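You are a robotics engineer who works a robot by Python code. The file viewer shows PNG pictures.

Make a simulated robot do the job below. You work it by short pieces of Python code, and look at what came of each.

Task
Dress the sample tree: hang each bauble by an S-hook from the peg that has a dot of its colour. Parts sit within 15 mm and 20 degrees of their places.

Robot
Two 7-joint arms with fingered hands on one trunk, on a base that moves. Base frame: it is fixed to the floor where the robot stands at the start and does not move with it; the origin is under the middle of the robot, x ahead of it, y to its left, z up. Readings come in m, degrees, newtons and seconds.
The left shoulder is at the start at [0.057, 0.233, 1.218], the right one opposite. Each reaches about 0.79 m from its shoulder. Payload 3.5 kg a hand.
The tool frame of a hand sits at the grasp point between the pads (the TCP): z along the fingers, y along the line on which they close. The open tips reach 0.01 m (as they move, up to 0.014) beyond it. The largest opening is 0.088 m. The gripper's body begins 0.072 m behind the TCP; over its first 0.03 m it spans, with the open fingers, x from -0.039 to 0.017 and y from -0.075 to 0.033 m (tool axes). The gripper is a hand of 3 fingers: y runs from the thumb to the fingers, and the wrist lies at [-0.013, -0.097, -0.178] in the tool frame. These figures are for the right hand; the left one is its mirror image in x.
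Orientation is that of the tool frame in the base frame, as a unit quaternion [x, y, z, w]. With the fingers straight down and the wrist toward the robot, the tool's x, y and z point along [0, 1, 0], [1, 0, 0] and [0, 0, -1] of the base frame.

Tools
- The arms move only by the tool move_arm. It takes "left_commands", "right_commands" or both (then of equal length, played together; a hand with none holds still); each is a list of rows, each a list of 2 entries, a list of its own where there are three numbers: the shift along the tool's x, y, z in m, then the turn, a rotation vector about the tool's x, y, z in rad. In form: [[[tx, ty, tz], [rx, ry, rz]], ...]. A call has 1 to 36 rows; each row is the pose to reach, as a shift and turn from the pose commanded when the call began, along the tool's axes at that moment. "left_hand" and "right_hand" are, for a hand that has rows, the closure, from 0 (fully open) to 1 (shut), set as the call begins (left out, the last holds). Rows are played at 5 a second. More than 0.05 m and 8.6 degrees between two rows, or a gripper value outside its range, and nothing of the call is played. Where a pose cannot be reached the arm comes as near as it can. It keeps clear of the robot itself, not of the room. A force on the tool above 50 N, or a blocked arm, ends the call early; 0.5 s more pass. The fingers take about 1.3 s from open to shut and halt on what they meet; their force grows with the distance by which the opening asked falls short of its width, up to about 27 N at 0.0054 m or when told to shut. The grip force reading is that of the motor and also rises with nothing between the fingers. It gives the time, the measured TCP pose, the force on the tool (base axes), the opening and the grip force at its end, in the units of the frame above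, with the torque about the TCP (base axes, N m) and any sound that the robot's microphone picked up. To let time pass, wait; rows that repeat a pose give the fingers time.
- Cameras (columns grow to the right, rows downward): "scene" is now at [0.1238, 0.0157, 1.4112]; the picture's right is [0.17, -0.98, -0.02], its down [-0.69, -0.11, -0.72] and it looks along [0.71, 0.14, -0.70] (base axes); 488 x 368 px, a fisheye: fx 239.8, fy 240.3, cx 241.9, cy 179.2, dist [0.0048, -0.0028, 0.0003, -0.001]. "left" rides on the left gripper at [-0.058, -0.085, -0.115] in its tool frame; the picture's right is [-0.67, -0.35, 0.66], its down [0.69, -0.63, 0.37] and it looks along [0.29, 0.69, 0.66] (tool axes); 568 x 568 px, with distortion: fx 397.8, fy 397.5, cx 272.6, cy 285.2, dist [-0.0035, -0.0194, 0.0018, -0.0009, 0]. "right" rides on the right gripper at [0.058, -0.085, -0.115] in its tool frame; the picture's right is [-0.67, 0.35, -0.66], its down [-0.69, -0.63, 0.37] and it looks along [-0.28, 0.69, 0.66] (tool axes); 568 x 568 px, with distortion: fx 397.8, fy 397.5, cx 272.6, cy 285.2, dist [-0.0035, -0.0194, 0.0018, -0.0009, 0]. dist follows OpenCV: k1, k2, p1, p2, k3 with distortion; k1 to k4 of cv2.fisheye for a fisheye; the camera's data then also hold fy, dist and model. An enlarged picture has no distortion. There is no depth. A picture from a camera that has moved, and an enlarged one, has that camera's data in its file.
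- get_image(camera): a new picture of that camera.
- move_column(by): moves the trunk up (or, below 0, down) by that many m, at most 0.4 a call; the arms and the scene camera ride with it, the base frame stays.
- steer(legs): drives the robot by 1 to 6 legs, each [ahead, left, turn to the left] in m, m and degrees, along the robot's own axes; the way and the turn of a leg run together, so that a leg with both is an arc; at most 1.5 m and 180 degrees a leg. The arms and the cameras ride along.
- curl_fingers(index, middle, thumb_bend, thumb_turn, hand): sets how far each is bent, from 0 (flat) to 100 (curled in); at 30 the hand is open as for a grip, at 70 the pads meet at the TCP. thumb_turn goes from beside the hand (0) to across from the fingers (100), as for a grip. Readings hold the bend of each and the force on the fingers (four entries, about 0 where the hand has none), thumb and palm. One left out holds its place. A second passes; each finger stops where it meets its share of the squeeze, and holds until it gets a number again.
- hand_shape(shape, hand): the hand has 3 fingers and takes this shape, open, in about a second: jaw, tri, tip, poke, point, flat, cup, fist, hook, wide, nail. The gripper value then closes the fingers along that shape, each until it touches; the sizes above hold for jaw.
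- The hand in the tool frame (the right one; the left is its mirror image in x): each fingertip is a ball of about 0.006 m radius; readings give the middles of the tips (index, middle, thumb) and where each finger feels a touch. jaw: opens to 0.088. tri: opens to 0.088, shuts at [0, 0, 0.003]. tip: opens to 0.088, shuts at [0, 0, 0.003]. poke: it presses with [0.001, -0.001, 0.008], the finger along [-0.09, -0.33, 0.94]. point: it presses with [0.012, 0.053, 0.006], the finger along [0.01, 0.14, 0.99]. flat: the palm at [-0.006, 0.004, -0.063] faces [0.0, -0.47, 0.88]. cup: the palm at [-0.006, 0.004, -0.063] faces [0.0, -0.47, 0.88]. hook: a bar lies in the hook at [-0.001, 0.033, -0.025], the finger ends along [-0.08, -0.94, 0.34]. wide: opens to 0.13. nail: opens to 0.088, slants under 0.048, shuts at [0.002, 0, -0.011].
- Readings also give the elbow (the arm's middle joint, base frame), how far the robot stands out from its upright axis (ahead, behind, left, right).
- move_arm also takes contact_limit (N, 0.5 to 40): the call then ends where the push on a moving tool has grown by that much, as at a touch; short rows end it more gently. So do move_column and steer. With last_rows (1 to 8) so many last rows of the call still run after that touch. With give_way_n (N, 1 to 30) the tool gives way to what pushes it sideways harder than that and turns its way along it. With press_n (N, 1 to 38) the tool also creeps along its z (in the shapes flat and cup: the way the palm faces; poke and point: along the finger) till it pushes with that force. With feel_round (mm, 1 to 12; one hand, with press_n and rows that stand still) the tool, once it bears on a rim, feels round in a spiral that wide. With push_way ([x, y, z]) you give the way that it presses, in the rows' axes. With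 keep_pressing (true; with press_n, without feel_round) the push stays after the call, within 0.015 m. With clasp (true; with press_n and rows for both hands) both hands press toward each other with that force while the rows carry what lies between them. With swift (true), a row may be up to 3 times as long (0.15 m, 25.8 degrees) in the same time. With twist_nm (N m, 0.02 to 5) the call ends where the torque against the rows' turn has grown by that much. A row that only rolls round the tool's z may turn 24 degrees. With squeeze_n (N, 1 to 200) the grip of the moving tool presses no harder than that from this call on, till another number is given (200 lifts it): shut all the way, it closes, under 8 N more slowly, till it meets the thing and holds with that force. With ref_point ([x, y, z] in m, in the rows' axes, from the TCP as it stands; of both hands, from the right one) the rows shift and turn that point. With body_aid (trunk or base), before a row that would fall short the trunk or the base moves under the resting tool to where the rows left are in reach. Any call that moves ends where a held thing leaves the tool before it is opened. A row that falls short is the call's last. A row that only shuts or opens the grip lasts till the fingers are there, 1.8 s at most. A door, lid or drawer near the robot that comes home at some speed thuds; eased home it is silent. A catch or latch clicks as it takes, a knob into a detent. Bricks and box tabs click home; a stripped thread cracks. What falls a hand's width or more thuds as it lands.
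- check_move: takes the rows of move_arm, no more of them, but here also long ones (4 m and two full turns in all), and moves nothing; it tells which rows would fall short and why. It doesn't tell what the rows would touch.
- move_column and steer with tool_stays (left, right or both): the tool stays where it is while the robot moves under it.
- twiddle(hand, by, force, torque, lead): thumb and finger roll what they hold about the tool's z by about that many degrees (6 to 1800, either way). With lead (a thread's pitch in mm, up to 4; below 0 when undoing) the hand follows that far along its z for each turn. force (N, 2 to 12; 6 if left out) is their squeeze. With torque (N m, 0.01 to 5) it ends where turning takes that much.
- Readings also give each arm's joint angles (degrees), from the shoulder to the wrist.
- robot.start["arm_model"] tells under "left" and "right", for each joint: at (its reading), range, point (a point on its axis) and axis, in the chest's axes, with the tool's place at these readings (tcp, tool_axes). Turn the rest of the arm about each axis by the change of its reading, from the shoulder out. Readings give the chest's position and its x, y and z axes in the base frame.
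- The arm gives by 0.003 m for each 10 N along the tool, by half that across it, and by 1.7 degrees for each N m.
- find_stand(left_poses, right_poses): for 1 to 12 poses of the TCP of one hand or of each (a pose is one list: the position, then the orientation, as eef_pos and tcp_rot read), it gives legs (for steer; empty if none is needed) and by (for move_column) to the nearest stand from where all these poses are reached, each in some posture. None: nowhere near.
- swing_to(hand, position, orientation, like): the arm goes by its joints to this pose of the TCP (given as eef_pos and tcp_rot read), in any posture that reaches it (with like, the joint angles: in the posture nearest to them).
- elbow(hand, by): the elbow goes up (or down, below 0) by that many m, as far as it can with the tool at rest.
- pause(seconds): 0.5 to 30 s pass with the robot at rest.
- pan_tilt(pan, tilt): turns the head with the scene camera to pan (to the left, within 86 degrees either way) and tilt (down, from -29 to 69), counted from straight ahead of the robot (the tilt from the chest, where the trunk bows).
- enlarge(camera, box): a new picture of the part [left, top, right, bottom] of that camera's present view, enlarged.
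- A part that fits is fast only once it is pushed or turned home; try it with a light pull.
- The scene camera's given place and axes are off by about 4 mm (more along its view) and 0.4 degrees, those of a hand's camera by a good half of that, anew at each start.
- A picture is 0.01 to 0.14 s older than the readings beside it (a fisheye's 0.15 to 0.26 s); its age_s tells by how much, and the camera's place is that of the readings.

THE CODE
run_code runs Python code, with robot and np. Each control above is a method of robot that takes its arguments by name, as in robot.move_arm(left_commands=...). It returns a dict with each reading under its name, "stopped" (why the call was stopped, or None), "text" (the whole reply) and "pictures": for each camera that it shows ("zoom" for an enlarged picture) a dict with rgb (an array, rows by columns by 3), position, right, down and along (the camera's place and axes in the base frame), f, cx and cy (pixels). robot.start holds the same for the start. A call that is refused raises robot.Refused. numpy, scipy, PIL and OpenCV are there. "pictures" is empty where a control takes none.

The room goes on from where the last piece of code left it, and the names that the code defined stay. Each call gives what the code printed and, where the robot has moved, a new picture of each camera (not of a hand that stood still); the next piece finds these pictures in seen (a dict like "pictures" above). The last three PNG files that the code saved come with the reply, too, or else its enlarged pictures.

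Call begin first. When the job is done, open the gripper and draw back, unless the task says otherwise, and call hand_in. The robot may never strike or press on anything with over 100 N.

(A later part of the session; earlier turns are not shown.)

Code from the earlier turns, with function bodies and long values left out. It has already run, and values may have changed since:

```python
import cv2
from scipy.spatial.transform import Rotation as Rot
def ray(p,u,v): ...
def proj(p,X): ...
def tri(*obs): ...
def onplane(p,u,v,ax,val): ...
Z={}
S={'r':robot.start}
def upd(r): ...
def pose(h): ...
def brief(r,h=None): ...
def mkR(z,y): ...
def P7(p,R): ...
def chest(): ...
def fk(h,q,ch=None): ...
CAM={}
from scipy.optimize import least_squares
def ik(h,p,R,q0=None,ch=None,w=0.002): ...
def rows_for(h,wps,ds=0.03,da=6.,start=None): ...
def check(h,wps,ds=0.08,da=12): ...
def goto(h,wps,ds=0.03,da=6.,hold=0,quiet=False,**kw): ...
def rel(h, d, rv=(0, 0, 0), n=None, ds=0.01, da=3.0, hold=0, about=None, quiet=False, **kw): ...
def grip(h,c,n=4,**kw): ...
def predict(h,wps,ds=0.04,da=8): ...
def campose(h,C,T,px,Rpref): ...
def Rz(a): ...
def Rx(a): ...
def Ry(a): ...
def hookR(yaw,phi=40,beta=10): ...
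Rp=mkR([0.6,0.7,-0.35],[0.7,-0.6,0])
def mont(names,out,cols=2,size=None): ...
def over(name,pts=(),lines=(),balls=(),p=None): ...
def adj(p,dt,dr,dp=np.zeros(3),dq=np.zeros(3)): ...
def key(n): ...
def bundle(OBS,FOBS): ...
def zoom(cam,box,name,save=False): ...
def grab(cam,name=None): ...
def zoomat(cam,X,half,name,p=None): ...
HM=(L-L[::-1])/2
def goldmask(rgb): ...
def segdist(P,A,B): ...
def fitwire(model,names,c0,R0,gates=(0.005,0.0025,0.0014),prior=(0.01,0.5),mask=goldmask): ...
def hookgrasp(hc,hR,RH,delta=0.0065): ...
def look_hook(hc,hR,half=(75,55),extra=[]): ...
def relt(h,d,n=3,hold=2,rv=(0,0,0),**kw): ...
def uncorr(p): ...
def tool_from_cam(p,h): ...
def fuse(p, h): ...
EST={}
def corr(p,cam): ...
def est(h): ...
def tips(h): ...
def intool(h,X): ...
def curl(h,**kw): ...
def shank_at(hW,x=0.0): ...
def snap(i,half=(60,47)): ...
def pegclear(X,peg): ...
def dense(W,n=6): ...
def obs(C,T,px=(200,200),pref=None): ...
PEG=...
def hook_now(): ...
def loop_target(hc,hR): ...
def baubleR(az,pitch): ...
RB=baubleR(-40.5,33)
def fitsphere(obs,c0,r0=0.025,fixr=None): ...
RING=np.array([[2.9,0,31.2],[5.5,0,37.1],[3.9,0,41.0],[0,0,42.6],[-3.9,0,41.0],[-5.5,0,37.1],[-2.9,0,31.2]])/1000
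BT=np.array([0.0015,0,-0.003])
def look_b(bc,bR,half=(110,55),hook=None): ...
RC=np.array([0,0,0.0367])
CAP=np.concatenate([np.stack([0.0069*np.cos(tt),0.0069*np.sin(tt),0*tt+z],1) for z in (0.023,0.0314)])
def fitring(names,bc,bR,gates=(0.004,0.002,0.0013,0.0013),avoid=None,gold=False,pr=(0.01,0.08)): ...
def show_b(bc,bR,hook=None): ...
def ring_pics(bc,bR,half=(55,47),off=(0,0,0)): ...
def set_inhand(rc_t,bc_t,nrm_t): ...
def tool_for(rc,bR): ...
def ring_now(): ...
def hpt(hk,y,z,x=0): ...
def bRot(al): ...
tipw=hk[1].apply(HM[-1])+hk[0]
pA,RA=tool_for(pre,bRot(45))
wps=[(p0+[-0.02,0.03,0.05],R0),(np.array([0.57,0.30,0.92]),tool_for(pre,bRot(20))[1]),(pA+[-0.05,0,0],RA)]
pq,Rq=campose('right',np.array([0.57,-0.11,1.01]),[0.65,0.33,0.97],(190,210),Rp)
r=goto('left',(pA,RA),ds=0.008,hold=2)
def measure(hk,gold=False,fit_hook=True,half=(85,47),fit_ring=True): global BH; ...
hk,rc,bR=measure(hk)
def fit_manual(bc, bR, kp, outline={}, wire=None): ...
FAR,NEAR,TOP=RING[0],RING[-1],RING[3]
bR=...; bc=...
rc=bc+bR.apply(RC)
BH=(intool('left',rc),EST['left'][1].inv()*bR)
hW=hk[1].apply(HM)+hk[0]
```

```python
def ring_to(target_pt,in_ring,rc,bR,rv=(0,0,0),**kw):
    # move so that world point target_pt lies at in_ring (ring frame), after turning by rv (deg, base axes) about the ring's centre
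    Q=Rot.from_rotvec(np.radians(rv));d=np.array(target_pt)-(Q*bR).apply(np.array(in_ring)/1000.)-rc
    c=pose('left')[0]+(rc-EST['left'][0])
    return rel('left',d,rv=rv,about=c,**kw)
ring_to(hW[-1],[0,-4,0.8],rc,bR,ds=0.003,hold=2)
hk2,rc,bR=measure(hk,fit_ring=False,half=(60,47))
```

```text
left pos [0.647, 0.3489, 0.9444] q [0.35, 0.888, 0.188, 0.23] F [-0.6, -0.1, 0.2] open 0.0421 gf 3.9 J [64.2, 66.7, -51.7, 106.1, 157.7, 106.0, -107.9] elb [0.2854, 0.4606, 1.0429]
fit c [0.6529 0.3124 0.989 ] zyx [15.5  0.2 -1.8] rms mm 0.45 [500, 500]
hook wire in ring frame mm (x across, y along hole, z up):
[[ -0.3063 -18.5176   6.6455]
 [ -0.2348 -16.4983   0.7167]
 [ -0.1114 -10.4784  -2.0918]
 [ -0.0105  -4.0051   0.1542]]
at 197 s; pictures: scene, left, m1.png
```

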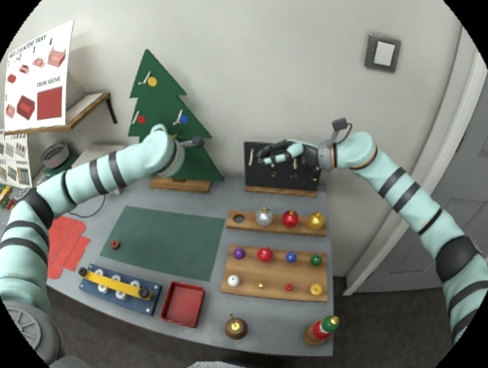

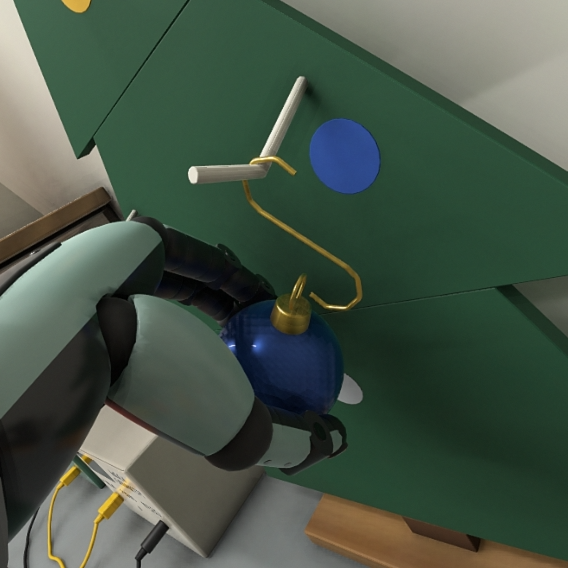

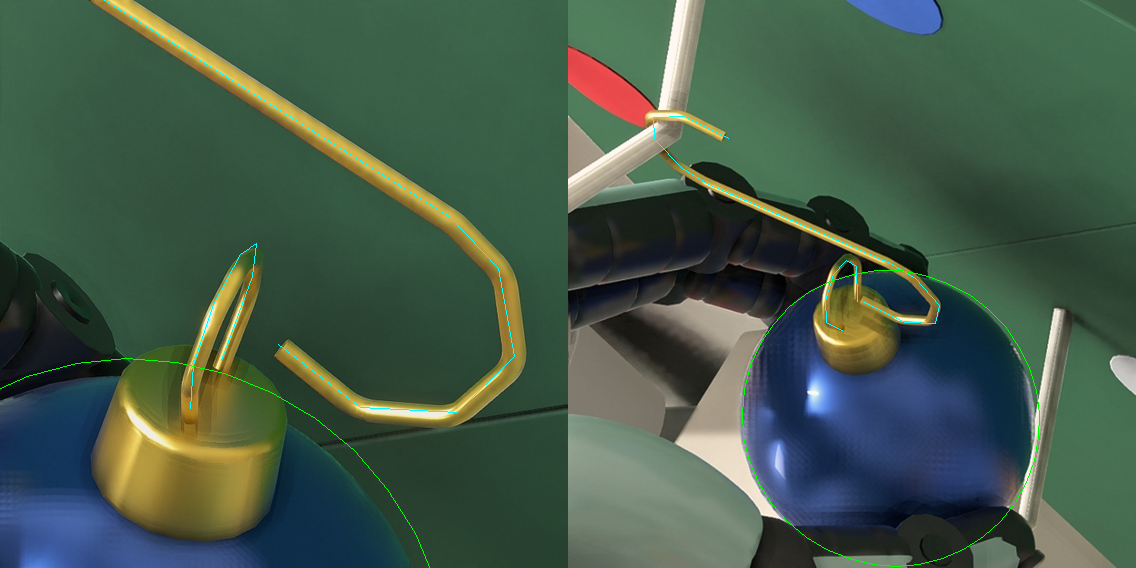

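```python
hk=hk2;hW=hk[1].apply(HM)+hk[0]
def ring_path(steps,yaw,ds=0.002,da=3,hold=2,**kw):
    # steps: (world point on the hook, its place in the ring frame in mm, tilt)
    wps=[]
    for X,inr,al in steps:
        R=Rz(yaw)*Rx(al);wps.append(tool_for(np.array(X)-R.apply(np.array(inr)/1000.),R))
    rows=rows_for('left',wps,ds,da,start=EST['left']);rows+=[rows[-1]]*hold
    r=upd(robot.move_arm(left_commands=rows,**kw));brief(r,'left');return r
yaw=16.5
ring_path([(hW[-1],[0,3,1.0],45),(hW[-2],[0,0,0],42)],yaw)
hk2,rc,bR=measure(hk,fit_ring=False,half=(60,47))
```

```text
left pos [0.6479, 0.342, 0.9335] q [0.344, 0.891, 0.168, 0.245] F [0.5, 0.4, -0.4] open 0.0423 gf 4.1 J [57.9, 61.9, -43.4, 105.3, 154.1, 105.6, -110.3] elb [0.279, 0.4584, 1.0134]
fit c [0.6532 0.3134 0.9882] zyx [15.4  0.3 -2.3] rms mm 0.46 [500, 500]
hook wire in ring frame mm (x across, y along hole, z up):
[[ 0.999  -8.0302  8.0883]
 [ 1.0733 -5.7545  2.2532]
 [ 1.2133  0.3818 -0.2902]
 [ 1.335   6.7506  2.236 ]]
at 199 s; pictures: scene, left, m1.png
```

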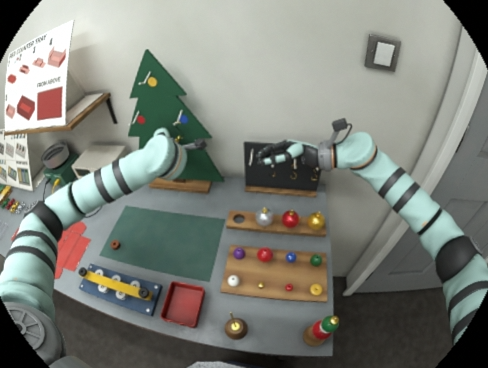

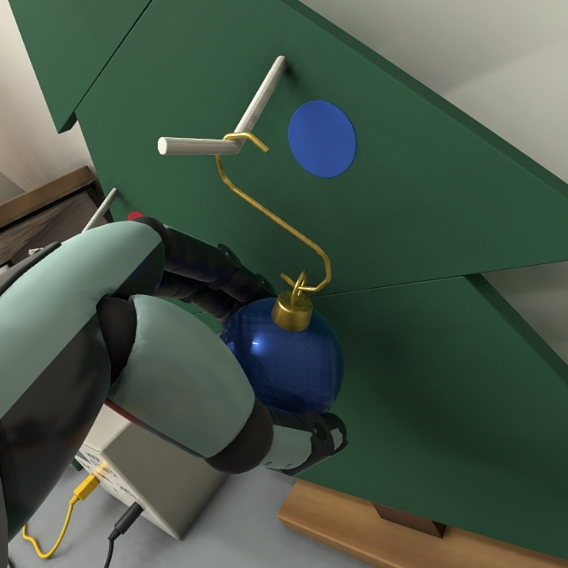

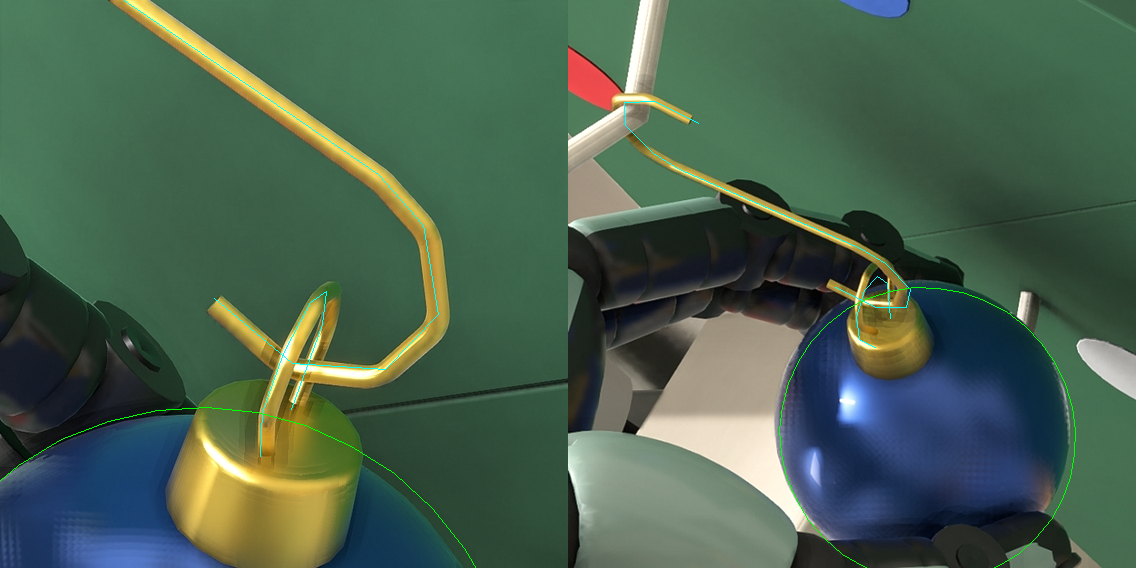

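```python
ring_path([((hW[-2]+hW[-3])/2,[0,0,0.5],22),(hW[-3],[0,0,1],0)],yaw,da=2.5)
hk2,rc,bR=measure(hk,fit_ring=False,half=(60,47))
```

```text
left pos [0.6601, 0.3088, 0.9231] q [0.217, 0.865, -0.117, 0.437] F [0.4, 0.0, 1.1] open 0.042 gf 4.2 J [38.2, 36.4, -4.5, 105.3, 162.2, 86.7, -103.3] elb [0.2429, 0.3968, 0.8822]
fit c [0.6526 0.3103 0.9896] zyx [14.   0.5 -2.8] rms mm 0.44 [500, 500]
hook wire in ring frame mm (x across, y along hole, z up):
[[-3.2031 -7.0805  4.4405]
 [-2.9687 -1.4998  1.6061]
 [-2.6657  4.7645  3.7988]
 [-2.4801  7.8264  9.9266]]
at 203 s; pictures: scene, left, m1.png
```

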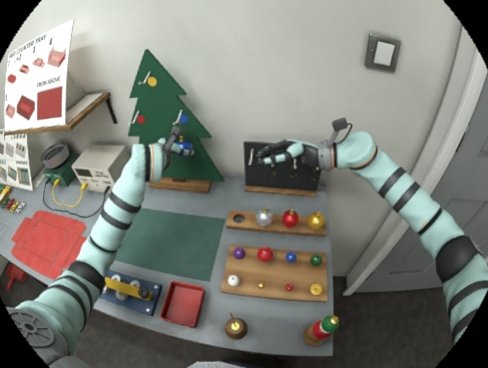

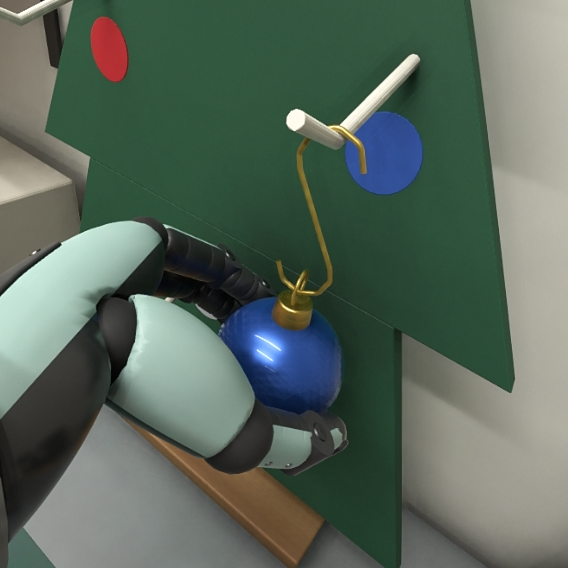

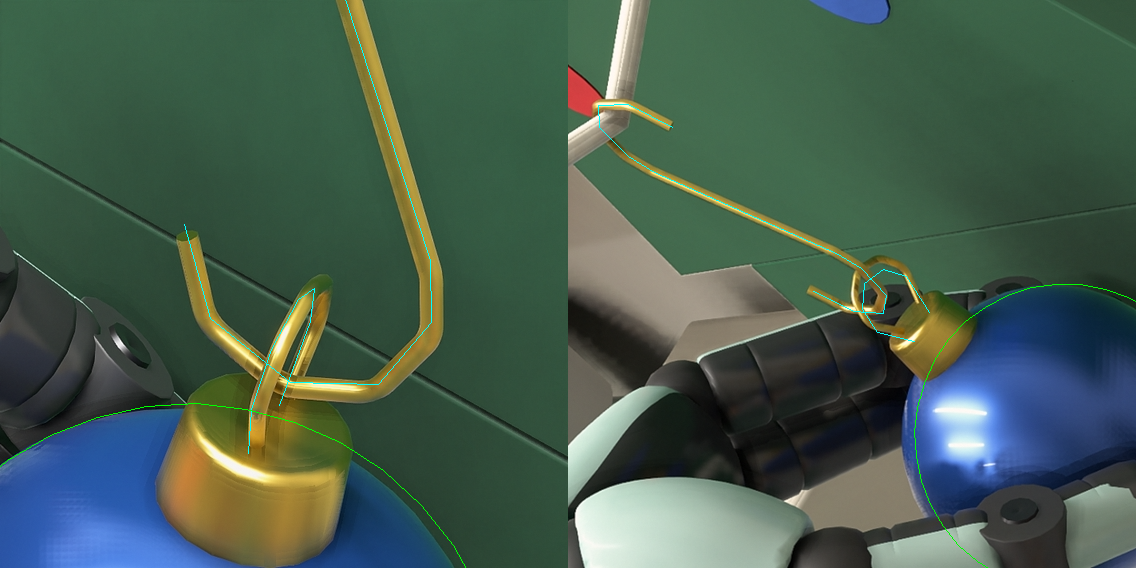

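```python
rel('left',bR.apply([-0.0028,-0.001,-0.0035]),n=4,hold=2)
hk2,rc,bR=measure(hk,fit_ring=False,half=(60,47))
```

```text
left pos [0.6555, 0.3072, 0.9197] q [0.217, 0.865, -0.117, 0.437] F [0.3, -0.5, -0.1] open 0.042 gf 4.1 J [37.6, 36.1, -4.8, 105.8, 161.7, 86.6, -103.0] elb [0.2412, 0.3903, 0.8795]
fit c [0.6534 0.3119 0.9881] zyx [12.6  0.4 -3.8] rms mm 0.47 [500, 500]
hook wire in ring frame mm (x across, y along hole, z up):
[[ 1.981  -6.0611  6.631 ]
 [ 2.354  -0.5387  3.699 ]
 [ 2.81    5.754   5.7814]
 [ 3.068   8.9178 11.8545]]
at 204 s; pictures: scene, left, m1.png
```

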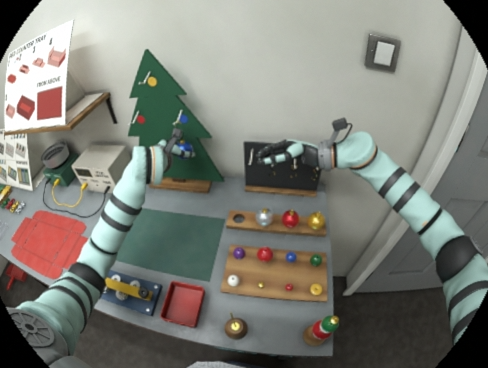

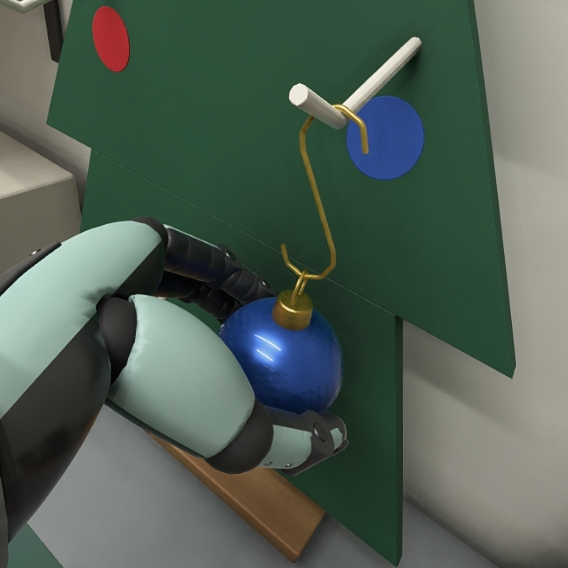

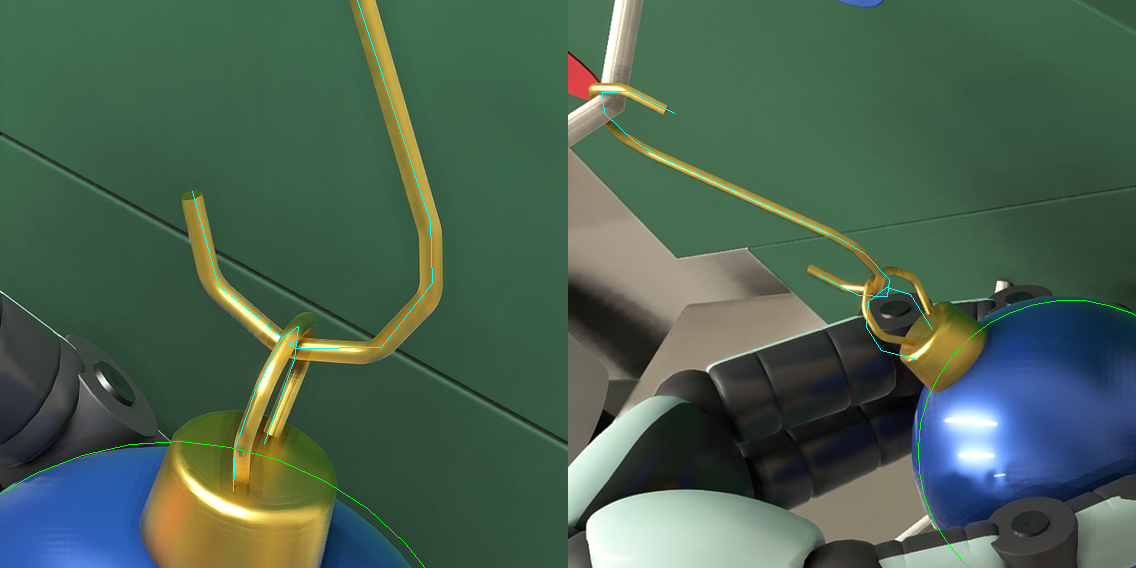

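```python
rel('left',[0,0,-0.0005],n=1,hold=1)
grip('left',0.42,n=4)
grip('left',0.28,n=4)
upd(robot.pause(seconds=1.5))
zoomat('left',rc+[0,0,-0.005],130,'L');zoomat('right',rc+[0,0,-0.005],75,'R');mont(['L','R'],'m1')
```

```text
left pos [0.6556, 0.3072, 0.9198] q [0.217, 0.865, -0.117, 0.437] F [0.3, -0.9, -0.6] open 0.042 gf 4.3 J [37.6, 36.1, -4.8, 105.8, 161.7, 86.6, -103.0] elb [0.2417, 0.3927, 0.8813]
left open 0.0499 gf 0.0 ff [0.0, 0.0, 0.1, 0.0, 0.1, 0.0] tips [[-0.0056, 0.0307, 0.0034], [0.009, 0.0316, 0.0031], [-0.0006, -0.0318, 0.0026]] bend [47.0, 47.0, 48.0, 100.0] None
left open 0.0614 gf 0.1 ff [0.0, 0.0, 0.1, 0.0, 0.0, 0.0] tips [[-0.0043, 0.0369, 0.0021], [0.009, 0.0381, 0.0026], [0.0002, -0.0383, 0.0018]] bend [42.0, 41.0, 43.0, 99.0] None
at 209 s; pictures: scene, left, m1.png
```

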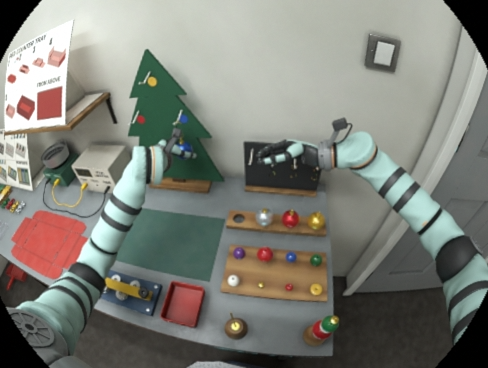

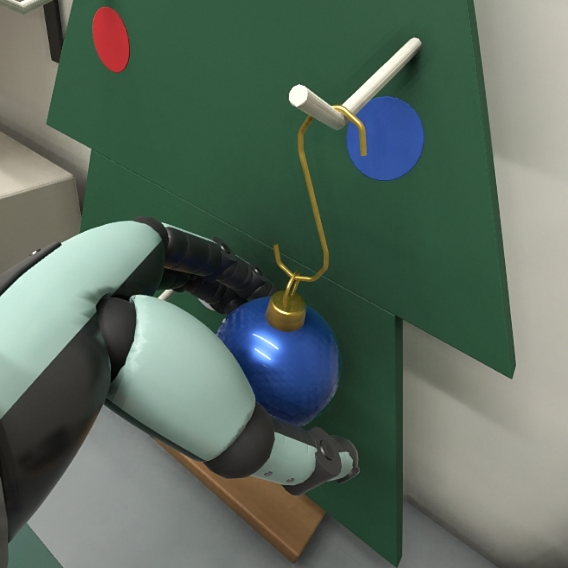

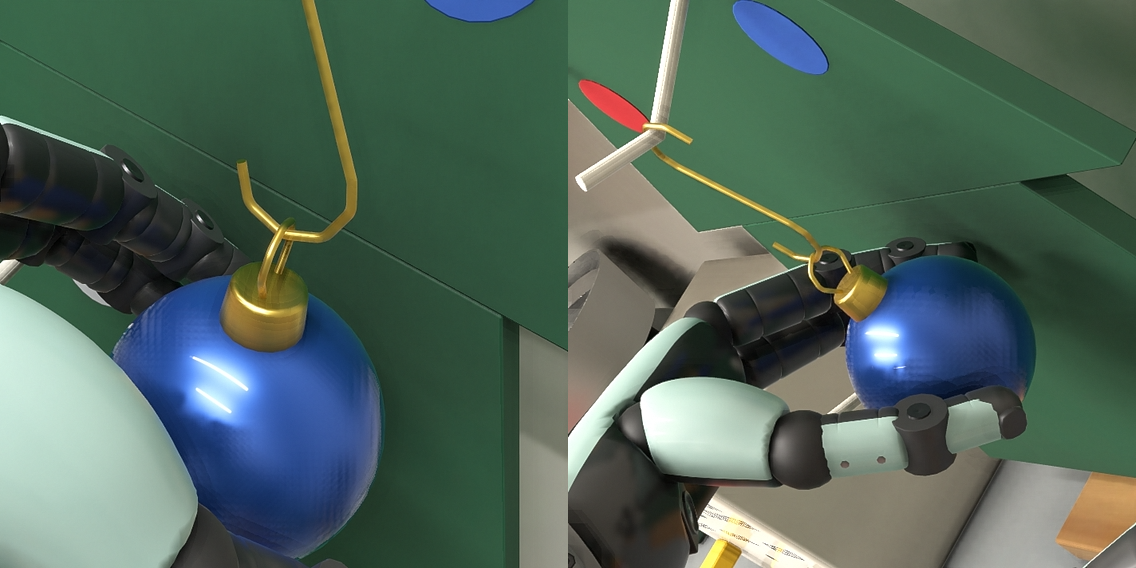

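```python
relt('left',[0,0,-0.075],n=12,hold=1)
r=upd(robot.elbow(hand='left',by=0.15));brief(r,'left')
grip('left',0.85,n=4)
obs([0.53,-0.22,1.08],[0.686,0.07,0.86],px=(200,220))
RH=hookR(4.5,40,4);print(RH.as_matrix().T)
h2=np.array([0.6862,0.0700,0.8624])
tg=hookgrasp(h2,Rz(4.5),RH)
wps=[(np.array([0.57,0.22,0.95]),RH),(tg-RH.apply([0,0,0.06])+[0,0,0.04],RH),(tg-RH.apply([0,0,0.04]),RH)]
print(check('left',wps+[(tg,RH)]));predict('left',wps+[(tg,RH)],ds=0.05,da=12)
```

```text
left pos [0.6046, 0.3371, 0.9648] q [0.218, 0.865, -0.119, 0.436] F [-0.3, 0.0, -0.7] open 0.0614 gf 0.1 J [34.1, 29.5, 10.7, 118.4, 158.2, 101.1, -123.7] elb [0.2234, 0.3733, 0.8597]
left pos [0.6042, 0.3375, 0.9648] q [0.217, 0.865, -0.118, 0.436] F [1.2, -0.8, 0.0] open 0.0614 gf 0.0 J [32.9, 37.8, 5.4, 118.3, 162.9, 98.7, -113.8] elb [0.2201, 0.408, 0.8805]
left open 0.015 gf 0.1 ff [0.1, 0.0, 0.1, 0.0, 0.1, 0.0] tips [[-0.0052, 0.0115, 0.0036], [0.0093, 0.0131, 0.0031], [0.0005, -0.0133, 0.0028]] bend [64.0, 64.0, 63.0, 100.0] None
right pos [0.5454, -0.1234, 0.9604] q [0.618, 0.48, 0.227, -0.58] F [0.2, -0.8, -0.3] open 0.0076 gf 0.0 J [60.0, 68.5, -46.5, 100.3, -72.4, 47.1, -132.2] elb [0.2673, -0.4745, 1.043]
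 err mm [ 0.5811 -2.9609 -2.6298] deg 0.40
[[-0.019  -0.4392 -0.8982]
 [ 0.588   0.7216 -0.3654]
 [ 0.8086 -0.5351  0.2445]]
left hand would fall short: row 3, 4, 5, 6, 7, 8, 9 (row 3: joint 5 at its end (1 is at the shoulder); short by 0.01 m and 4.0 degrees; another posture of the arm reaches the last pose; with body_aid the robot looks for a place from which the rows are in reach)
left fingertips at the last pose, as now bent (base frame): [[0.693, 0.085, 0.869], [0.694, 0.08, 0.856], [0.677, 0.065, 0.873]]
[  30.   26.   10.  121.  162.   92. -112.] e0.00 elb [0.206 0.36  0.841] wr [0.41  0.314 1.039]
[  29.    8.   17.  124.  162.   83. -117.] e0.00 elb [0.195 0.274 0.81 ] wr [0.395 0.301 1.014]
[ 22.  42.  -9. 125. 162.  68. -57.] e0.02 elb [0.166 0.431 0.87 ] wr [0.384 0.284 0.987]
[ 19.  32.  -8. 125. 156.  58. -49.] e0.00 elb [0.149 0.391 0.835] wr [0.375 0.264 0.959]
[ 16.  21.  -8. 123. 150.  47. -41.] e0.00 elb [0.13  0.34  0.807] wr [0.369 0.24  0.931]
[ 19.  14. -11. 116. 144.  44. -40.] e0.00 elb [0.145 0.299 0.799] wr [0.391 0.202 0.911]
[ 22.   6. -12. 108. 137.  39. -37.] e0.00 elb [0.158 0.258 0.797] wr [0.412 0.165 0.892]
[ 25.  -1. -11.  98. 130.  33. -33.] e0.00 elb [0.171 0.216 0.801] wr [0.434 0.127 0.873]
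[ 27.  -7.  -6.  88. 122.  23. -24.] e0.00 elb [0.174 0.187 0.806] wr [0.45  0.116 0.838]
[ 34. -10.  -2.  79. 116.  22. -21.] e0.00 elb [0.206 0.167 0.822] wr [0.483 0.095 0.848]
at 218 s; pictures: scene, right, left
```

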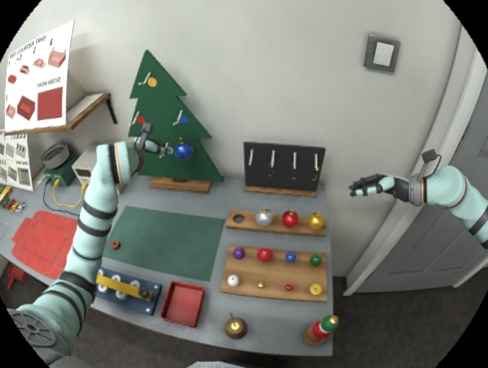

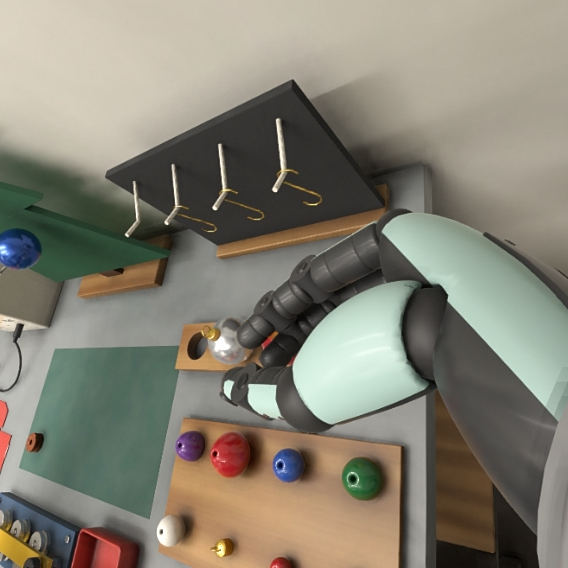

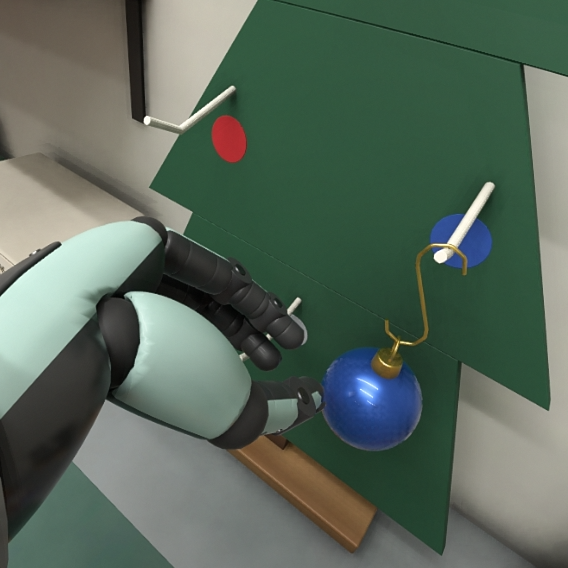

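```python
def ik_e(h,p,R,ez,q0,ch=None):
    def f(q):
        pp,RR,pts=fk(h,q,ch);return np.r_[(pp-p)*100,(RR*R.inv()).as_rotvec()*20,(pts[3][2]-ez)*10,(q-q0)*1e-4]
    s=least_squares(f,np.array(q0,float));return s.x,fk(h,s.x,ch)[2],np.linalg.norm(s.fun[:6])
qb=np.array([60,60,-70,110,150,85,-40.])
for name in ['silver','red','gold']:
    v9=PEG[name][1]+[0,0,-0.048]
    for yaw in [16,5,-5]:
        for al in [45,0]:
            p,R=tool_for(v9,Rz(yaw)*Rx(al))
            print(name,yaw,al,[ (ez,np.round(ik_e('left',p,R,ez,qb)[0][4:]).tolist()) for ez in (0.9,1.0,1.1,1.2)])
```

```text
silver 16 45 [(0.9, [144.0, 81.0, -114.0]), (1.0, [156.0, 85.0, -89.0]), (1.1, [168.0, 82.0, -61.0]), (1.2, [190.0, 63.0, -7.0])]
silver 16 0 [(0.9, [174.0, 56.0, -79.0]), (1.0, [173.0, 52.0, -43.0]), (1.1, [167.0, 50.0, -5.0]), (1.2, [159.0, 53.0, 55.0])]
silver 5 45 [(0.9, [156.0, 65.0, -117.0]), (1.0, [160.0, 67.0, -87.0]), (1.1, [164.0, 67.0, -58.0]), (1.2, [172.0, 61.0, -2.0])]
silver 5 0 [(0.9, [194.0, 45.0, -97.0]), (1.0, [184.0, 34.0, -50.0]), (1.1, [159.0, 34.0, 3.0]), (1.2, [139.0, 52.0, 62.0])]
silver -5 45 [(0.9, [170.0, 51.0, -125.0]), (1.0, [166.0, 50.0, -88.0]), (1.1, [160.0, 52.0, -52.0]), (1.2, [156.0, 60.0, 4.0])]
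silver -5 0 [(0.9, [217.0, 40.0, -122.0]), (1.0, [208.0, 20.0, -71.0]), (1.1, [139.0, 21.0, 25.0]), (1.2, [121.0, 52.0, 71.0])]
red 16 45 [(0.9, [153.0, 83.0, -143.0]), (1.0, [166.0, 81.0, -114.0]), (1.1, [176.0, 75.0, -88.0]), (1.2, [183.0, 65.0, -58.0])]
red 16 0 [(0.9, [186.0, 71.0, -113.0]), (1.0, [197.0, 55.0, -79.0]), (1.1, [196.0, 42.0, -46.0]), (1.2, [177.0, 33.0, 3.0])]
red 5 45 [(0.9, [169.0, 72.0, -151.0]), (1.0, [178.0, 64.0, -117.0]), (1.1, [182.0, 57.0, -87.0]), (1.2, [177.0, 50.0, -51.0])]
red 5 0 [(0.9, [201.0, 68.0, -132.0]), (1.0, [217.0, 44.0, -97.0]), (1.1, [214.0, 25.0, -59.0]), (1.2, [153.0, 19.0, 29.0])]
red -5 45 [(0.9, [185.0, 64.0, -163.0]), (1.0, [193.0, 50.0, -125.0]), (1.1, [188.0, 40.0, -89.0]), (1.2, [168.0, 35.0, -40.0])]
red -5 0 [(0.9, [211.0, 72.0, -152.0]), (1.0, [241.0, 40.0, -123.0]), (1.1, [259.0, 14.0, -103.0]), (1.2, [95.0, 17.0, 85.0])]
gold 16 45 [(0.9, [126.0, 101.0, -182.0]), (1.0, [155.0, 109.0, -142.0]), (1.1, [175.0, 99.0, -115.0]), (1.2, [190.0, 85.0, -90.0])]
gold 16 0 [(0.9, [150.0, 107.0, -150.0]), (1.0, [188.0, 86.0, -97.0]), (1.1, [202.0, 69.0, -71.0]), (1.2, [207.0, 52.0, -44.0])]
gold 5 45 [(0.9, [142.0, 99.0, -189.0]), (1.0, [171.0, 93.0, -142.0]), (1.1, [186.0, 81.0, -115.0]), (1.2, [195.0, 67.0, -89.0])]
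gold 5 0 [(0.9, [164.0, 106.0, -158.0]), (1.0, [203.0, 76.0, -107.0]), (1.1, [218.0, 54.0, -81.0]), (1.2, [219.0, 34.0, -53.0])]
gold -5 45 [(0.9, [156.0, 97.0, -195.0]), (1.0, [186.0, 80.0, -145.0]), (1.1, [198.0, 65.0, -118.0]), (1.2, [200.0, 50.0, -89.0])]
gold -5 0 [(0.9, [175.0, 107.0, -166.0]), (1.0, [218.0, 70.0, -121.0]), (1.1, [237.0, 44.0, -99.0]), (1.2, [258.0, 17.0, -84.0])]
at 218 s; pictures: none, as the robot has not moved
```

```python
qh=np.array([55,50,-65,95,130,70,17.])
for name in ['silver','red','gold']:
    for yaw in [0,-10]:
        R=Rz(yaw)*RH;p=hookgrasp(PEG[name][1]+[0,0,-0.0225],Rz(4.5+yaw),R)
        print(name,yaw,[ (ez,np.round(ik_e('left',p,R,ez,qh)[0][4:]).tolist()) for ez in (0.9,1.0,1.1,1.2)])
for y,x in [(0.070,0.686),(0.010,0.691),(-0.05,0.696)]:
    p=hookgrasp(np.array([x,y,0.8624]),Rz(4.5),RH)
    for ez in (0.95,1.0,1.05):
        q,pts,e=ik_e('left',p,RH,ez,qh);print('hook',y,q.round(),pts[3].round(3),pts[5].round(3),'spike %.3f'%segdist(np.array([[0.286,0.081,0.89]]),pts[[1,3]],pts[[3,5]])[0],'e%.2f'%e)
for y,x in [(0.074,0.589),(0.004,0.594),(-0.066,0.6)]:
    p=np.array([x,y,0.773])-RB.apply(BT)
    for ez in (0.95,1.0,1.05):
        q,pts,e=ik_e('left',p,RB,ez,qb);print('ball',y,q.round(),pts[3].round(3),pts[5].round(3),'spike %.3f'%segdist(np.array([[0.286,0.081,0.89]]),pts[[1,3]],pts[[3,5]])[0],'e%.2f'%e)
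def simswing(h,q1,n=8):
    q0=np.array(S['r'][h+'_joint angles'])
    for t in np.linspace(0,1,n+1):
        p,R,pts=fk(h,q0+(q1-q0)*t);print('tcp',p.round(3),'cam',(p+R.apply(CAM[h][0])).round(3),'wr',pts[5].round(3),'elb',pts[3].round(3))
q1,pts,e=ik_e('left',np.array([0.57,0.22,0.98]),RH,1.06,qh);print(q1);simswing('left',q1)
```

```text
silver 0 [(0.9, [131.0, 20.0, 27.0]), (1.0, [115.0, 44.0, 58.0]), (1.1, [115.0, 71.0, 75.0]), (1.2, [126.0, 93.0, 93.0])]
silver -10 [(0.9, [44.0, 2.0, 122.0]), (1.0, [94.0, 32.0, 85.0]), (1.1, [101.0, 65.0, 91.0]), (1.2, [112.0, 91.0, 100.0])]
red 0 [(0.9, [214.0, 24.0, -62.0]), (1.0, [152.0, 18.0, 29.0]), (1.1, [122.0, 36.0, 72.0]), (1.2, [115.0, 63.0, 94.0])]
red -10 [(0.9, [89.0, -30.0, 88.0]), (1.0, [34.0, 3.0, 154.0]), (1.1, [90.0, 29.0, 107.0]), (1.2, [98.0, 67.0, 110.0])]
gold 0 [(0.9, [194.0, 56.0, -67.0]), (1.0, [188.0, 41.0, -22.0]), (1.1, [170.0, 36.0, 19.0]), (1.2, [147.0, 42.0, 57.0])]
gold -10 [(0.9, [215.0, 56.0, -88.0]), (1.0, [217.0, 27.0, -43.0]), (1.1, [173.0, 17.0, 27.0]), (1.2, [123.0, 29.0, 92.0])]
hook 0.07 [ 66.  33. -77.  81. 125.  77.  24.] [0.342 0.324 0.95 ] [0.483 0.095 0.848] spike 0.175 e0.00
hook 0.07 [ 79.  34. -96.  81. 132.  85.  33.] [0.37  0.311 1.   ] [0.483 0.095 0.848] spike 0.181 e0.00
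hook 0.07 [  92.   30. -116.   81.  141.   91.   45.] [0.39  0.277 1.05 ] [0.483 0.095 0.848] spike 0.183 e0.00
hook 0.01 [ 71.  23. -79.  72. 127.  80.  23.] [0.355 0.269 0.95 ] [0.488 0.035 0.848] spike 0.153 e0.00
hook 0.01 [ 83.  24. -98.  72. 136.  87.  33.] [0.379 0.253 1.   ] [0.488 0.035 0.848] spike 0.164 e0.00
hook 0.01 [  95.   19. -119.   72.  150.   90.   47.] [0.393 0.216 1.05 ] [0.488 0.035 0.848] spike 0.170 e0.00
hook -0.05 [ 74.  12. -79.  59. 128.  78.  24.] [0.356 0.206 0.95 ] [ 0.493 -0.025  0.848] spike 0.127 e0.00
hook -0.05 [  86.   12. -101.   59.  143.   85.   35.] [0.376 0.189 1.   ] [ 0.493 -0.025  0.848] spike 0.146 e0.00
hook -0.05 [  99.    5. -127.   59.  165.   85.   52.] [0.379 0.145 1.05 ] [ 0.493 -0.025  0.848] spike 0.160 e0.00
ball 0.074 [ 63.  40. -80. 101. 146.  88. -37.] [0.327 0.359 0.95 ] [0.41  0.1   0.859] spike 0.126 e0.00
ball 0.074 [ 76.  40. -96. 101. 151.  89. -24.] [0.358 0.344 1.   ] [0.41  0.1   0.859] spike 0.127 e0.00
ball 0.074 [  89.   37. -112.  100.  157.   89.  -10.] [0.383 0.312 1.05 ] [0.41  0.1   0.859] spike 0.128 e0.00
ball 0.004 [ 69.  28. -83.  92. 147.  92. -37.] [0.351 0.294 0.95 ] [0.415 0.03  0.859] spike 0.113 e0.00
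ball 0.004 [ 81.  28. -98.  92. 155.  93. -24.] [0.377 0.277 1.   ] [0.415 0.03  0.859] spike 0.120 e0.00
ball 0.004 [  93.   24. -114.   91.  165.   90.   -9.] [0.393 0.243 1.05 ] [0.415 0.03  0.859] spike 0.125 e0.00
ball -0.066 [ 73.  15. -84.  79. 150.  92. -37.] [0.357 0.224 0.95 ] [ 0.421 -0.04   0.859] spike 0.104 e0.00
ball -0.066 [ 85.  15. -99.  79. 162.  91. -23.] [0.378 0.206 1.   ] [ 0.421 -0.04   0.859] spike 0.120 e0.00
ball -0.066 [  97.   11. -115.   78.  176.   87.   -8.] [0.386 0.171 1.05 ] [ 0.421 -0.04   0.859] spike 0.134 e0.00
[ 64.7266  74.3662 -76.7404 128.2811 129.4582  86.404   19.5799]
tcp [0.602 0.336 0.967] cam [0.51  0.291 1.082] wr [0.423 0.325 1.063] elb [0.219 0.409 0.879]
tcp [0.614 0.299 0.989] cam [0.512 0.256 1.097] wr [0.427 0.285 1.066] elb [0.236 0.419 0.899]
tcp [0.619 0.266 1.004] cam [0.507 0.227 1.103] wr [0.425 0.252 1.062] elb [0.249 0.43  0.921]
tcp [0.619 0.238 1.013] cam [0.497 0.205 1.102] wr [0.42  0.227 1.051] elb [0.259 0.44  0.944]
tcp [0.614 0.217 1.015] cam [0.484 0.194 1.095] wr [0.412 0.211 1.035] elb [0.266 0.449 0.967]
tcp [0.606 0.204 1.012] cam [0.47  0.192 1.083] wr [0.403 0.206 1.017] elb [0.269 0.459 0.991]
tcp [0.596 0.201 1.004] cam [0.455 0.201 1.068] wr [0.393 0.209 0.997] elb [0.27  0.468 1.014]
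tcp [0.584 0.206 0.993] cam [0.442 0.219 1.052] wr [0.382 0.221 0.978] elb [0.266 0.477 1.038]
tcp [0.57 0.22 0.98] cam [0.428 0.246 1.035] wr [0.369 0.24  0.961] elb [0.26  0.486 1.06 ]
at 218 s; pictures: none, as the robot has not moved
```

```python
p0,R0=pose('left')
for d in ([-0.07,-0.03,0.02],[-0.07,-0.06,0.02]):
    print(check('left',[(p0+d,R0)],ds=0.02));predict('left',[(p0+d,R0)],ds=0.03)
```

```text
every row is in reach
left fingertips at the last pose, as now bent (base frame): [[0.544, 0.315, 0.985], [0.537, 0.32, 0.974], [0.528, 0.294, 0.982]]
[  31.   39.    5.  123.  161.  103. -113.] e0.00 elb [0.211 0.415 0.879] wr [0.403 0.314 1.068]
[  30.   41.    4.  129.  159.  109. -113.] e0.00 elb [0.203 0.424 0.882] wr [0.379 0.304 1.074]
[  28.   43.    3.  135.  158.  114. -112.] e0.00 elb [0.196 0.434 0.887] wr [0.356 0.294 1.081]
every row is in reach
left fingertips at the last pose, as now bent (base frame): [[0.544, 0.285, 0.985], [0.537, 0.289, 0.974], [0.528, 0.264, 0.982]]
[  32.   38.    4.  122.  160.  103. -113.] e0.00 elb [0.216 0.411 0.879] wr [0.409 0.309 1.066]
[  32.   40.    2.  127.  158.  108. -112.] e0.00 elb [0.213 0.416 0.881] wr [0.391 0.294 1.071]
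[  32.   41.   -1.  132.  155.  114. -111.] e0.00 elb [0.213 0.421 0.885] wr [0.374 0.279 1.076]
[  32.   43.   -3.  136.  151.  120. -111.] e0.00 elb [0.214 0.427 0.891] wr [0.356 0.264 1.081]
at 218 s; pictures: scene
```

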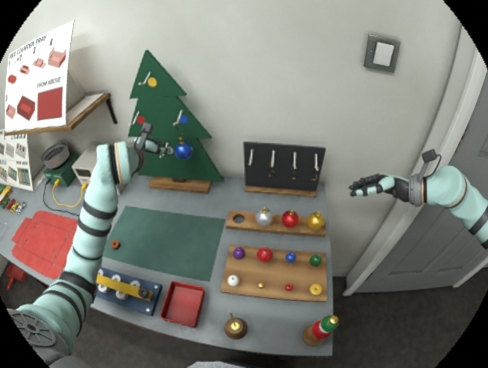

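```python
goto('left',(p0+[-0.06,-0.08,0.02],R0),ds=0.012)
r=upd(robot.elbow(hand='left',by=0.15));brief(r,'left')
pS=np.array([0.57,0.17,0.98])
q1,pts,e=ik_e('left',pS,RH,1.05,qh);print(q1);simswing('left',q1)
print(check('left',[(pS,RH)],ds=0.03,da=8));predict('left',[(pS,RH)],da=12)
```

```text
left pos [0.5431, 0.256, 0.984] q [0.217, 0.866, -0.118, 0.435] F [-0.3, -0.5, 0.1] open 0.015 gf 0.1 J [35.4, 39.3, -6.2, 135.0, 145.4, 123.1, -113.6] elb [0.2306, 0.4078, 0.8838]
 err mm [-0.8  0.1  0. ] deg 0.00
left pos [0.5427, 0.2576, 0.9833] q [0.217, 0.865, -0.118, 0.436] F [-0.4, 0.0, 0.5] open 0.0151 gf 0.0 J [42.9, 65.0, -23.2, 135.6, 163.7, 112.8, -81.0] elb [0.2297, 0.4856, 0.9901]
[ 71.1737  65.613  -81.4836 127.5802 127.5871  97.193   12.531 ]
tcp [0.54  0.257 0.987] cam [0.449 0.212 1.102] wr [0.362 0.245 1.083] elb [0.232 0.485 0.992]
tcp [0.551 0.245 0.987] cam [0.453 0.205 1.098] wr [0.366 0.232 1.069] elb [0.242 0.481 0.997]
tcp [0.561 0.233 0.987] cam [0.454 0.198 1.093] wr [0.37  0.219 1.054] elb [0.253 0.476 1.003]
tcp [0.567 0.221 0.987] cam [0.453 0.193 1.086] wr [0.372 0.208 1.039] elb [0.262 0.472 1.01 ]
tcp [0.572 0.209 0.987] cam [0.45  0.189 1.079] wr [0.373 0.2   1.023] elb [0.271 0.468 1.017]
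tcp [0.574 0.198 0.987] cam [0.445 0.188 1.07 ] wr [0.373 0.193 1.008] elb [0.279 0.464 1.024]
tcp [0.575 0.188 0.985] cam [0.439 0.188 1.059] wr [0.372 0.189 0.992] elb [0.286 0.46  1.032]
tcp [0.573 0.178 0.983] cam [0.433 0.191 1.048] wr [0.371 0.188 0.976] elb [0.293 0.457 1.041]
tcp [0.57 0.17 0.98] cam [0.428 0.196 1.035] wr [0.369 0.19  0.961] elb [0.298 0.454 1.05 ]
every row is in reach
left fingertips at the last pose, as now bent (base frame): [[0.58, 0.178, 0.981], [0.581, 0.173, 0.968], [0.564, 0.158, 0.986]]
[ 38.  58. -21. 135. 160. 105. -73.] e0.00 elb [0.224 0.471 0.953] wr [0.361 0.242 1.06 ]
[ 33.  51. -20. 135. 155.  96. -64.] e0.00 elb [0.214 0.452 0.917] wr [0.359 0.234 1.037]
[ 30.  44. -20. 133. 150.  86. -55.] e0.00 elb [0.203 0.427 0.883] wr [0.359 0.223 1.012]
[ 27.  36. -20. 130. 144.  76. -45.] e0.00 elb [0.191 0.397 0.854] wr [0.363 0.208 0.987]
[ 25.  28. -21. 126. 137.  65. -33.] e0.00 elb [0.18  0.362 0.83 ] wr [0.369 0.19  0.961]
at 222 s; pictures: scene, left
```

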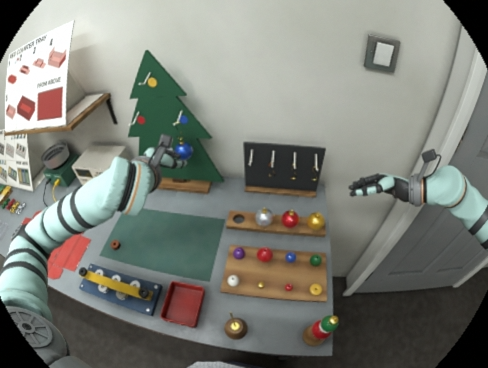

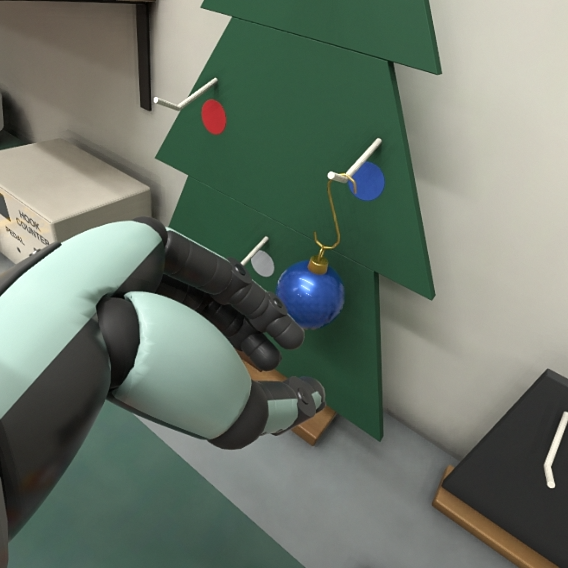

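```python
RH=hookR(4.5,38,5)
r=upd(robot.swing_to(hand='left',position=pS.tolist(),orientation=RH.as_quat().tolist(),like=q1.tolist()));brief(r,'left')
tg=hookgrasp(h2,Rz(4.5),RH)
wps=[(tg-RH.apply([0,0,0.05])+[0,0,0.04],RH),(tg-RH.apply([0,0,0.03])+[0,0,0.008],RH)]
t=check('left',wps+[(tg,RH)]);print(t)
assert t.startswith('every')
goto('left',wps,ds=0.012,hold=2)
curl('left',index=64,middle=64,thumb_bend=64)
hc,hR,hW=look_hook(h2,Rz(4.5))
w,m,sl=shank_at(hW);print(w*1000,m*1000,sl)
```

```text
left pos [0.5712, 0.1699, 0.9797] q [0.051, 0.625, -0.356, 0.692] F [-0.3, -0.2, 0.1] open 0.0151 gf 0.1 J [68.5, 64.9, -76.7, 128.9, 129.5, 99.1, 7.0] elb [0.294, 0.454, 1.0409]
every row is in reach
left fingertips at the last pose, as now bent (base frame): [[0.692, 0.084, 0.869], [0.692, 0.079, 0.856], [0.676, 0.063, 0.874]]
left pos [0.6586, 0.0884, 0.8704] q [0.051, 0.623, -0.359, 0.693] F [0.0, -0.3, -0.4] open 0.0151 gf 0.1 J [67.2, 38.7, -80.4, 91.5, 125.9, 85.9, 19.7] elb [0.3357, 0.348, 0.9647]
 err mm [-0.1847 -2.1319  1.6096] deg 0.18
{'index': 64, 'middle': 64, 'thumb_bend': 64} open 0.0118 gf 0.2 ff [0.0, 0.0, 0.0, 0.1, 0.0, 0.0] tips [[-5.2, 11.5, 3.6], [9.3, 13.1, 3.1], [-0.1, -14.6, 2.2]] bend [64.0, 64.0, 63.0, 100.0]
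fit c [0.6868 0.0694 0.8619] zyx [ 4.6  0.1 -0.1] rms mm 0.45 [500, 500]
shank in tool mm [ 0.7478  4.6866 31.4622] [30.242   4.0944 34.5124] tips [ 4.0708 -7.7626 41.6162] [26.919  16.5436 24.3584]
[ 0.      4.7016 31.3848] [15.4949  4.3905 32.9873] [ 1.     -0.0201  0.1034]
at 228 s; pictures: scene, left, m1.png
```

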